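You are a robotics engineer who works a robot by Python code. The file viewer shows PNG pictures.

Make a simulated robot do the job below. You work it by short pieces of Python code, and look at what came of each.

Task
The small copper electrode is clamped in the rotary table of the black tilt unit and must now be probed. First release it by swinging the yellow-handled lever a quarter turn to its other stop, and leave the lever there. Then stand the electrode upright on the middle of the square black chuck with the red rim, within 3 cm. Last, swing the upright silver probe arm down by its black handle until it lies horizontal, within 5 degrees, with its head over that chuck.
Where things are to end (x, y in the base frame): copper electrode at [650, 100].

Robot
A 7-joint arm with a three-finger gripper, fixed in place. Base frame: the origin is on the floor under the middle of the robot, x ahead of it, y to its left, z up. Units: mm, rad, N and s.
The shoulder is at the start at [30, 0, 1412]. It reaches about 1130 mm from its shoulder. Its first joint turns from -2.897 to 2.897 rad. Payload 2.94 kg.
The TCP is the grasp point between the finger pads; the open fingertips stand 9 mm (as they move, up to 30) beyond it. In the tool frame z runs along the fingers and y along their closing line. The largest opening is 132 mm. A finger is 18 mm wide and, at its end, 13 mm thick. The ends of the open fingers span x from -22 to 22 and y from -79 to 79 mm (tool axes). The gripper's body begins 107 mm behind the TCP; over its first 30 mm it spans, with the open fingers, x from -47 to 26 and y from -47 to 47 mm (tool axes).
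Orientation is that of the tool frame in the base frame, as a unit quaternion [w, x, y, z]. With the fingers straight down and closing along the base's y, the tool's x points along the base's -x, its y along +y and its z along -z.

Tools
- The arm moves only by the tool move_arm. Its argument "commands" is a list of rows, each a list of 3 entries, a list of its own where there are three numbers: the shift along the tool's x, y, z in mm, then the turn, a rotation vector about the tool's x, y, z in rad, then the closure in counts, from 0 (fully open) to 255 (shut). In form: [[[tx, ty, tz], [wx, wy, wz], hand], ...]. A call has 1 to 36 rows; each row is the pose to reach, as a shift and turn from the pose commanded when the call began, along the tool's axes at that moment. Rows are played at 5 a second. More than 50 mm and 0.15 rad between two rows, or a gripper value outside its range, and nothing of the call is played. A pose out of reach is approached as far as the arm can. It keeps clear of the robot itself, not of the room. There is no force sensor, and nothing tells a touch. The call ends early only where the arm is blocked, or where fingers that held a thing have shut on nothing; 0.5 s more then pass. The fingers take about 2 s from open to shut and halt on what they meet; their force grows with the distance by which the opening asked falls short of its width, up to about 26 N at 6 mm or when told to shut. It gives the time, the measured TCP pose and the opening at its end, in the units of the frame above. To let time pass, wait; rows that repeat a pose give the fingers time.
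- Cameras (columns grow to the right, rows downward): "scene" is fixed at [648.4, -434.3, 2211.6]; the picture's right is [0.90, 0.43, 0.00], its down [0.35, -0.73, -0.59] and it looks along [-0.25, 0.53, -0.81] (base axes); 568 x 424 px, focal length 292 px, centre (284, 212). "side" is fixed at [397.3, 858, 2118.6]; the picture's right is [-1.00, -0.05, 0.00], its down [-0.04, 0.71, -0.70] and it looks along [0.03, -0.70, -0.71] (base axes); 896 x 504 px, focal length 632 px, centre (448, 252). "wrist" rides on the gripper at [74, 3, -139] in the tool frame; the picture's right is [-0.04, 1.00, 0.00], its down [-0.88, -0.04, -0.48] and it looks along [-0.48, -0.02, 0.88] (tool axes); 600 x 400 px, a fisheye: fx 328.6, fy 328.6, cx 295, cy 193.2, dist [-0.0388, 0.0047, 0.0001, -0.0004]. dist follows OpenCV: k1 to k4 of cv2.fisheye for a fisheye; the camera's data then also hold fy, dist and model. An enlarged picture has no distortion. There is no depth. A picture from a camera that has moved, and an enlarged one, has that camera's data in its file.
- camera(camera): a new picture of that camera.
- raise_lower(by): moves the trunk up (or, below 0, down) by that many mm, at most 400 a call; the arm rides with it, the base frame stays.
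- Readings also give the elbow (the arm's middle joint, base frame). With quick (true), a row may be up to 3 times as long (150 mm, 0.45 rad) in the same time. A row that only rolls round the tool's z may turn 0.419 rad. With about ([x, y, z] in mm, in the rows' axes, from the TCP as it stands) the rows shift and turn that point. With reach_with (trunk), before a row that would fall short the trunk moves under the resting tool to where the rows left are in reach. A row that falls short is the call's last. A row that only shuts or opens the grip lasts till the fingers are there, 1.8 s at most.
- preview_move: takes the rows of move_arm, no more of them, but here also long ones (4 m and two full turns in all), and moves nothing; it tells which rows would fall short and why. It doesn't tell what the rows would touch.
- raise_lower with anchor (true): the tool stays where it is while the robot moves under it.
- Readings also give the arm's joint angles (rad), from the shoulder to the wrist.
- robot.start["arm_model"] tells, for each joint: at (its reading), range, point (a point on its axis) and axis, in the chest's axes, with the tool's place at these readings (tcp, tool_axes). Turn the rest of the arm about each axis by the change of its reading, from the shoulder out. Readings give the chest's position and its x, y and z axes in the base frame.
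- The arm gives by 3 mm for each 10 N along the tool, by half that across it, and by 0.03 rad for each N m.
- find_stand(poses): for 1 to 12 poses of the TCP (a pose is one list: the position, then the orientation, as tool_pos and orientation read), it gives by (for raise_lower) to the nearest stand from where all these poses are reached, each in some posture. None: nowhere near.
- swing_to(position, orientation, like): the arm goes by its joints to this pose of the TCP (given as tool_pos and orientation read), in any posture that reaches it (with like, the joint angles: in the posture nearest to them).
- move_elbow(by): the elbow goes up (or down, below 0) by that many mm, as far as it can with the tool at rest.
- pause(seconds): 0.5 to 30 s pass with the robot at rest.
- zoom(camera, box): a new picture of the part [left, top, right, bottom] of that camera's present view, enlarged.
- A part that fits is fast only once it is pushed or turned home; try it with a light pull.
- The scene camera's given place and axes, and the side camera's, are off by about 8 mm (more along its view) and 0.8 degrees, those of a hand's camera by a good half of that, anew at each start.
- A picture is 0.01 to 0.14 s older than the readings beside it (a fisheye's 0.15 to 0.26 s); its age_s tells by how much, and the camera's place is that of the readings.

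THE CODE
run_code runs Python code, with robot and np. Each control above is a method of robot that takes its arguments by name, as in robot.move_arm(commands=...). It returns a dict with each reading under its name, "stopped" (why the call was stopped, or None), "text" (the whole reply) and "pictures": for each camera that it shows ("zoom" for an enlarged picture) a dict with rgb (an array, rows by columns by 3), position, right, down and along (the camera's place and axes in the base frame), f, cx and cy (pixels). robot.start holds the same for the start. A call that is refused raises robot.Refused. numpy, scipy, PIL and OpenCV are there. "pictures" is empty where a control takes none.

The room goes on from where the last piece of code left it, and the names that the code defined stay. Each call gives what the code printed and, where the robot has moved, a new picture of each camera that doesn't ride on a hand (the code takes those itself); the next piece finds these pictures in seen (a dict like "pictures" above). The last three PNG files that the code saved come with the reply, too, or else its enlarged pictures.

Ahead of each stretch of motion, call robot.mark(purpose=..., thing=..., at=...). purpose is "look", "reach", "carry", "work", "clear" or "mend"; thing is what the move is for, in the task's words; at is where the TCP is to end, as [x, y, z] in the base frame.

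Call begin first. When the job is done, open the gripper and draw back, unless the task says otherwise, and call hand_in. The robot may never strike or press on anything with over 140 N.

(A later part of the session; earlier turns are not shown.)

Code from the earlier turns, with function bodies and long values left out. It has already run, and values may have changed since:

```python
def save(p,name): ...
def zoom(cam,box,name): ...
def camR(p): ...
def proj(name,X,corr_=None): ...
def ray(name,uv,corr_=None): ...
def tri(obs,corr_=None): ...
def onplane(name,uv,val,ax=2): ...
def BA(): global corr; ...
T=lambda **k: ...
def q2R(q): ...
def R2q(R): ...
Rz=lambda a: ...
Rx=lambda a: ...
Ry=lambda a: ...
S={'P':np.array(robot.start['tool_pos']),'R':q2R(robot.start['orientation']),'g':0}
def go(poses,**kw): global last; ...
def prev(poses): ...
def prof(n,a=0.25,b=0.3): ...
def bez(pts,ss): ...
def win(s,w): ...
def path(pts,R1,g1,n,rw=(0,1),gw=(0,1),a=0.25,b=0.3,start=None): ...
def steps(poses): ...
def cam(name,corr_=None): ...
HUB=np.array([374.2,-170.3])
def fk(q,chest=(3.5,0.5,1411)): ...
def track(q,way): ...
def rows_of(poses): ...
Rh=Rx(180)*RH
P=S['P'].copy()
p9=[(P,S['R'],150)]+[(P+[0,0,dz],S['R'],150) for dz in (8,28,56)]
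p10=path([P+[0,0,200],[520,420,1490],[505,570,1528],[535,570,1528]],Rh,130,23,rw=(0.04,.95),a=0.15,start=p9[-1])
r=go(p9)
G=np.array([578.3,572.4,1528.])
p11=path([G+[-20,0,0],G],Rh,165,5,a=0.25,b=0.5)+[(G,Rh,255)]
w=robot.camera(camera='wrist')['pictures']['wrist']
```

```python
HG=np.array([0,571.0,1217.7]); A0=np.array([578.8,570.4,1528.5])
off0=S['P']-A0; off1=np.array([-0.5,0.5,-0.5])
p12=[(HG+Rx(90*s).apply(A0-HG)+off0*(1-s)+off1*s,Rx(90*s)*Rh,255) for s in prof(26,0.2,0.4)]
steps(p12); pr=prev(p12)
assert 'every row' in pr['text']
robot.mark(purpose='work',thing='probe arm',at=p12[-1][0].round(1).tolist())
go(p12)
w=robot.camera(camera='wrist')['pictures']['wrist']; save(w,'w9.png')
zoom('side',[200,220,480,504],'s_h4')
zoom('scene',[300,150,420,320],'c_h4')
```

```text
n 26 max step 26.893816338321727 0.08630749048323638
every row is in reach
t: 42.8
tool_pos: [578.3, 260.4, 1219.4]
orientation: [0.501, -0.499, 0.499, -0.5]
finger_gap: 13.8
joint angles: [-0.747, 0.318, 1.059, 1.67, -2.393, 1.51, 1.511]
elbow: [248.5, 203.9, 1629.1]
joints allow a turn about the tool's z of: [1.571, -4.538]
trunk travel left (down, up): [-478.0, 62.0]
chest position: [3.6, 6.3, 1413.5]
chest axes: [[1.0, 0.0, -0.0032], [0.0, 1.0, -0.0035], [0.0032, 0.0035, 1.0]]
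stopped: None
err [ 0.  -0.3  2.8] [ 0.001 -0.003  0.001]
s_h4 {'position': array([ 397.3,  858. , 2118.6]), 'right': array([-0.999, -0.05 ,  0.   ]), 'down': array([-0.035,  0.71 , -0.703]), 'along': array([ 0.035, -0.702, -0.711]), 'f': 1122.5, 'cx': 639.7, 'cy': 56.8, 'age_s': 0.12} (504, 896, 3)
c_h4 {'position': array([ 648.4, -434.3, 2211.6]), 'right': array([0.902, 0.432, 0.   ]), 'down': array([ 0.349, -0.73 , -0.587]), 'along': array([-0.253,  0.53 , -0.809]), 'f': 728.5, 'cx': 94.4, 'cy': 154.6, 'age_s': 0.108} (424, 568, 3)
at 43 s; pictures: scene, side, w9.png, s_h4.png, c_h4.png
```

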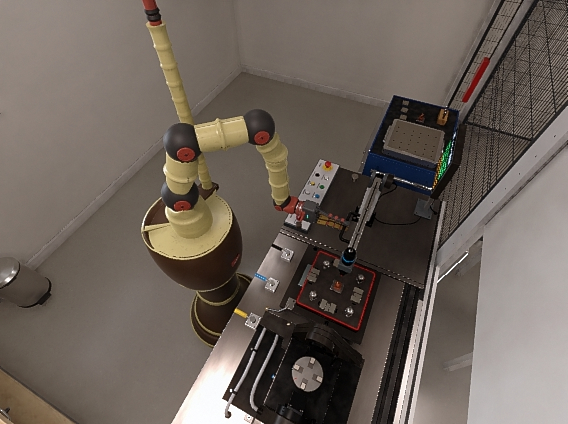

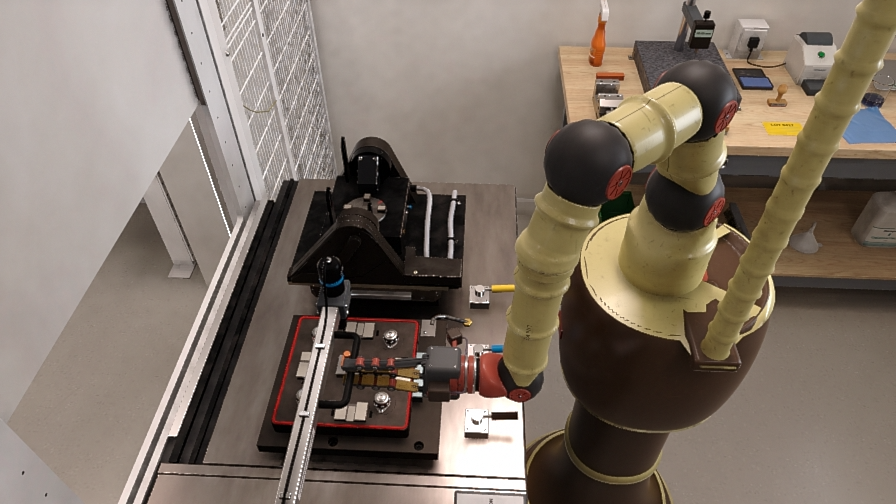

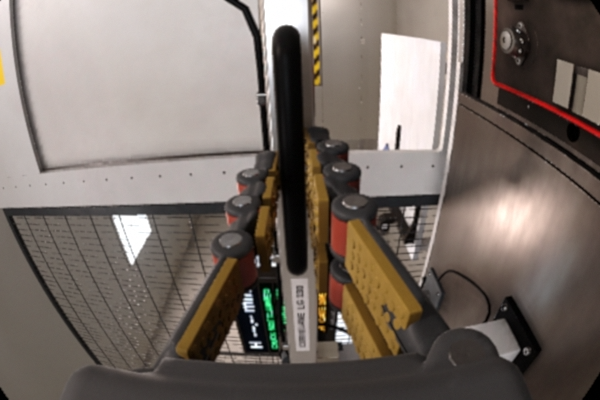

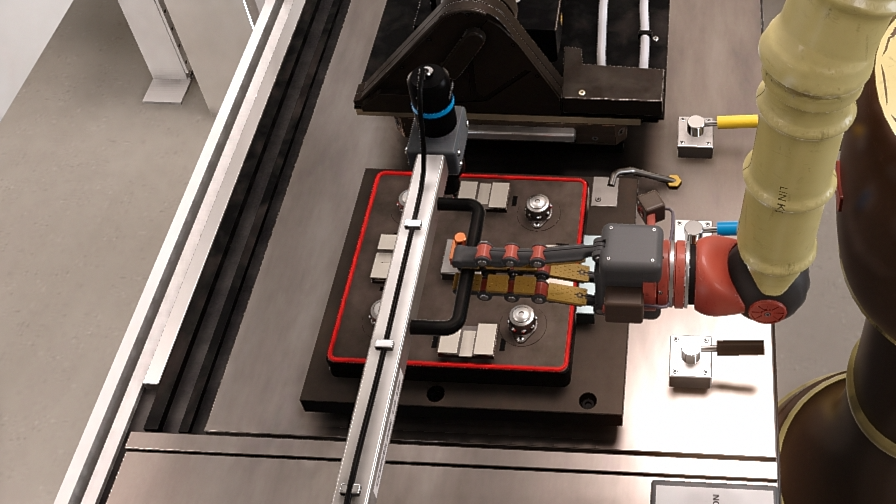

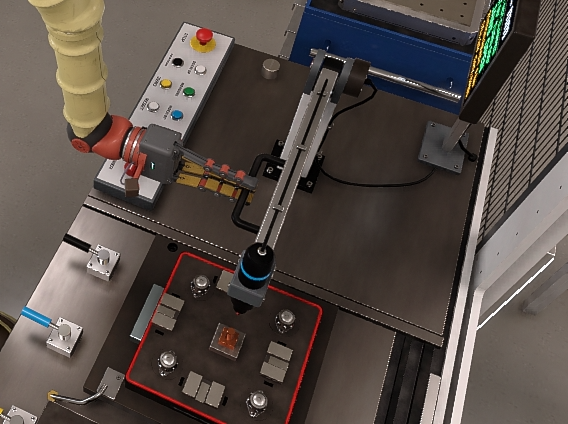

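```python
P=S['P'].copy(); R=S['R']
p13=[(P,R,160)]
p13+=path([P+[-55,0,0],P+[-85,15,25]],R,0,8,start=p13[-1])
steps(p13); pr=prev(p13)
assert 'every row' in pr['text']
robot.mark(purpose='clear',thing='probe arm',at=p13[-1][0].round(1).tolist())
go(p13)
zoom('side',[250,245,400,504],'s_f')
zoom('scene',[315,160,405,300],'c_f')
zoom('side',[440,265,540,445],'s_f2')
```

```text
n 9 max step 15.889585541523669 0.0
every row is in reach
t: 45.6
tool_pos: [492.7, 275.4, 1242.3]
orientation: [-0.501, 0.501, -0.497, 0.5]
finger_gap: 132.0
joint angles: [-0.951, 0.202, 1.089, 1.806, -2.194, 1.552, 1.538]
elbow: [185.2, 219.2, 1652.7]
joints allow a turn about the tool's z of: [1.571, -4.712]
trunk travel left (down, up): [-478.0, 62.0]
chest position: [4.4, 4.5, 1413.4]
chest axes: [[1.0, 0.0, -0.0028], [0.0, 1.0, -0.0036], [0.0028, 0.0036, 1.0]]
stopped: None
err [-0.6 -0.3  0.7] [-0.003 -0.003  0.005]
s_f {'position': array([ 397.3,  858. , 2118.6]), 'right': array([-0.999, -0.05 ,  0.   ]), 'down': array([-0.035,  0.71 , -0.703]), 'along': array([ 0.035, -0.702, -0.711]), 'f': 1230.9, 'cx': 687.4, 'cy': 13.6, 'age_s': 0.128} (504, 896, 3)
c_f {'position': array([ 648.4, -434.3, 2211.6]), 'right': array([0.902, 0.432, 0.   ]), 'down': array([ 0.349, -0.73 , -0.587]), 'along': array([-0.253,  0.53 , -0.809]), 'f': 884.6, 'cx': 53.8, 'cy': 157.5, 'age_s': 0.116} (424, 568, 3)
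s_f2 {'position': array([ 397.3,  858. , 2118.6]), 'right': array([-0.999, -0.05 ,  0.   ]), 'down': array([-0.035,  0.71 , -0.703]), 'along': array([ 0.035, -0.702, -0.711]), 'f': 1771.1, 'cx': 330.4, 'cy': -36.4, 'age_s': 0.128} (504, 896, 3)
at 46 s; pictures: scene, side, s_f.png, c_f.png, s_f2.png
```

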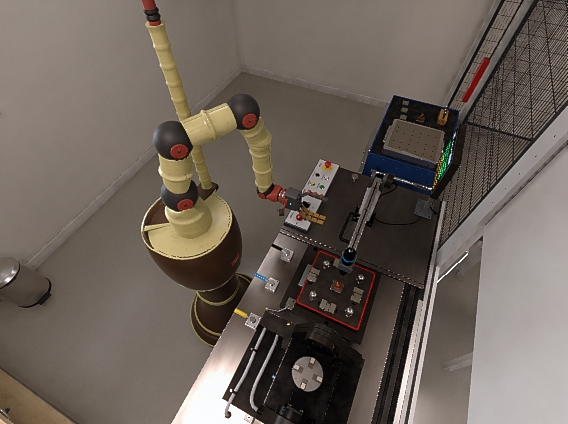

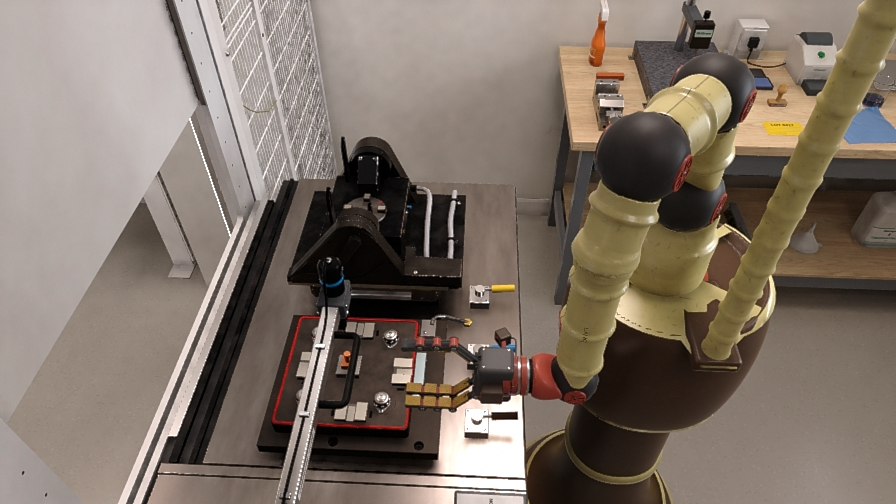

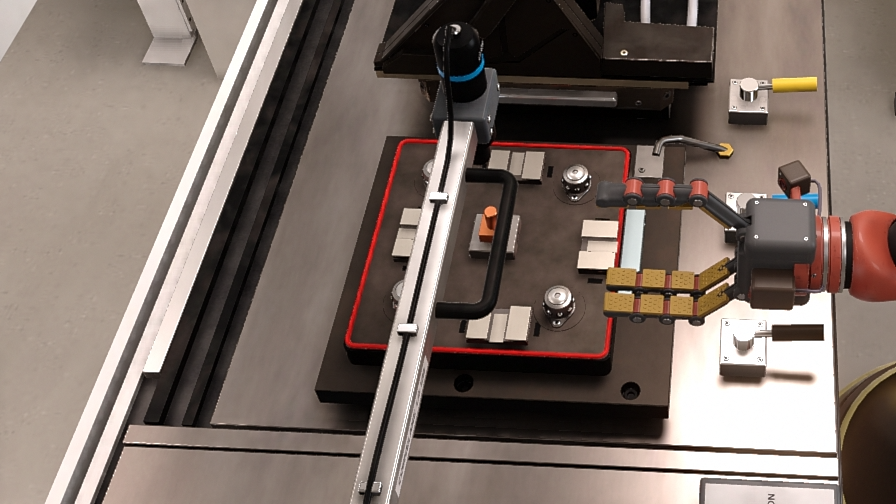

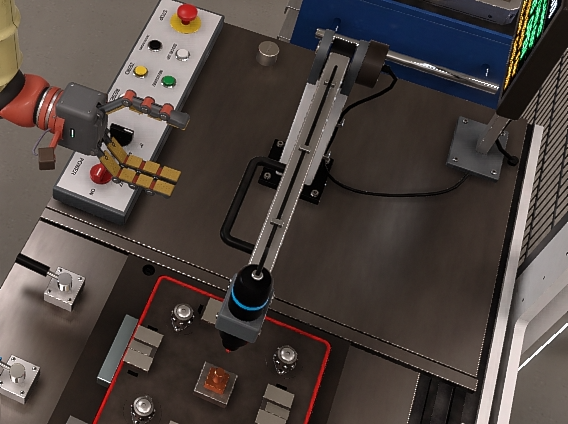

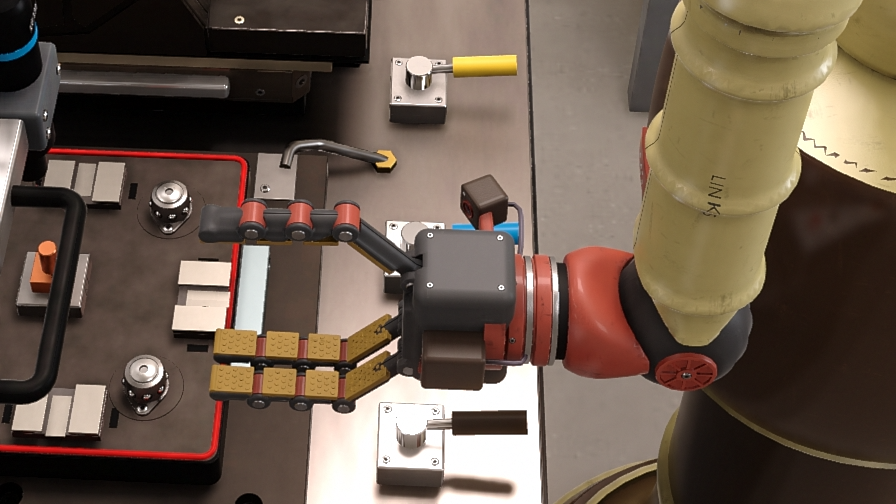

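```python
a,_=tri(dict(s_f=(438,197),c_f=(276,221))); b,_2=tri(dict(s_f=(370,486),c_f=(319,119)))
print(a,b,_,_2,'slope deg',np.degrees(np.arctan2(a[2]-b[2],b[1]-a[1])))
T(s_f=(452,31),c_f=(258,274))
T(s_f=(490,210),c_f=(219,372))
e=onplane('s_f2',(516,65),955.2); print(e,'lever turn',90+np.degrees(np.arctan2(e[1]-HUB[1],HUB[0]-e[0])))
w=robot.camera(camera='wrist')['pictures']['wrist']; save(w,'w10.png')
```

```text
[ 648.833  230.404 1239.377] [ 658.778  465.847 1185.875] [0.981 0.981] [5.651 5.651] slope deg 12.802443769203464
[('s_f', (452, 31)), ('c_f', (258, 274))] [ 650.666  101.385 1315.289] [0.499 0.499]
[('s_f', (490, 210)), ('c_f', (219, 372))] [ 649.194   97.796 1034.007] [0.717 0.717]
[ 289.685 -169.329  955.2  ] lever turn 90.65854719676872
at 46 s; pictures: w10.png
```

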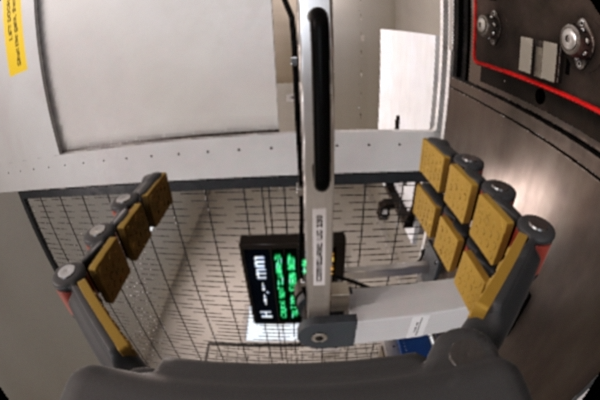

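```python
zoom('wrist',[200,0,440,360],'h_f')
zoom('scene',[335,170,390,275],'c_f3')
for y in (190,260,330,450,571): print(y,proj('h_f',[634,y,1218]),proj('h_f',[593,y,1218]))
for uv in [(438,197),(407,328),(370,486)]:
    X=onplane('s_f',uv,1239); print(X,proj('c_f3',X))
```

```text
h_f {'position': array([ 354.4,  201.4, 1238.7]), 'right': array([ 0.003,  0.042, -0.999]), 'down': array([-0.48 ,  0.877,  0.035]), 'along': array([0.877, 0.479, 0.022]), 'f': 440.8, 'cx': 252.9, 'cy': 328.4, 'age_s': 0.168} (600, 600, 3)
c_f3 {'position': array([ 648.4, -434.3, 2211.6]), 'right': array([0.902, 0.432, 0.   ]), 'down': array([ 0.349, -0.73 , -0.587]), 'along': array([-0.253,  0.53 , -0.809]), 'f': 1179.5, 'cx': -33.0, 'cy': 169.6, 'age_s': 0.116} (424, 568, 3)
190 [289.037  60.043] [295.41   55.942]
260 [289.137 192.338] [294.611 208.844]
330 [289.216 295.298] [294.013 323.357]
450 [289.316 427.171] [293.275 464.62 ]
571 [289.39  523.408] [292.755 564.075]
[ 649.932  230.236 1239.   ] [265.291 255.15 ]
[ 649.737  359.347 1239.   ] [302.166 157.503]
[ 649.257  488.951 1239.   ] [334.955  69.908]
at 46 s; pictures: h_f.png, c_f3.png
```

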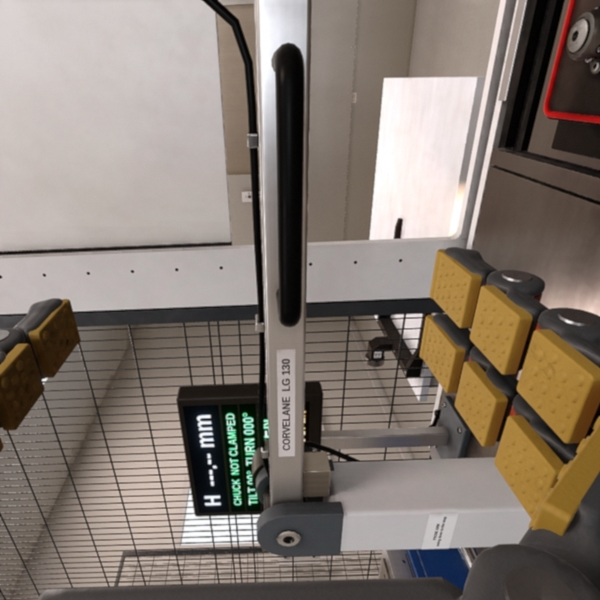

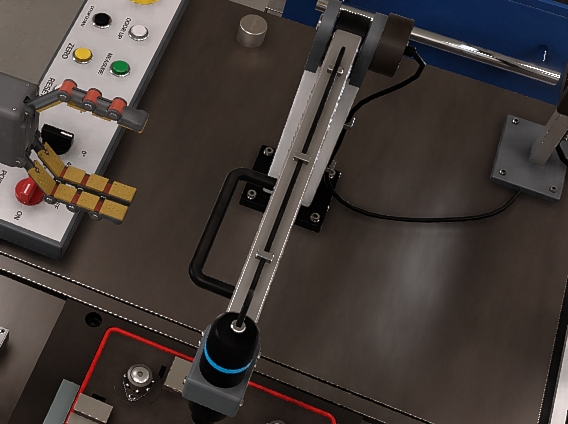

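```python
a,r1=tri(dict(s_f=(438,197),c_f3=(264,257))); b,r2=tri(dict(s_f=(370,486),c_f3=(335,71)))
print(a,b,r1,r2,np.degrees(np.arctan2(a[2]-b[2],b[1]-a[1])))
a=onplane('h_f',(284,15),634,0); b=onplane('h_f',(289,538),614,0)
print(a,b,np.degrees(np.arctan2(a[2]-b[2],b[1]-a[1])))
```

```text
[ 649.909  228.981 1237.314] [ 649.645  488.487 1237.88 ] [0.503 0.503] [0.065 0.065] -0.12495879338227289
[ 634.     169.882 1220.596] [ 614.     564.688 1219.796] 0.11603023260642276
at 46 s; pictures: none, as the robot has not moved
```

Request:
hand_in()

```text
Handed in.
```

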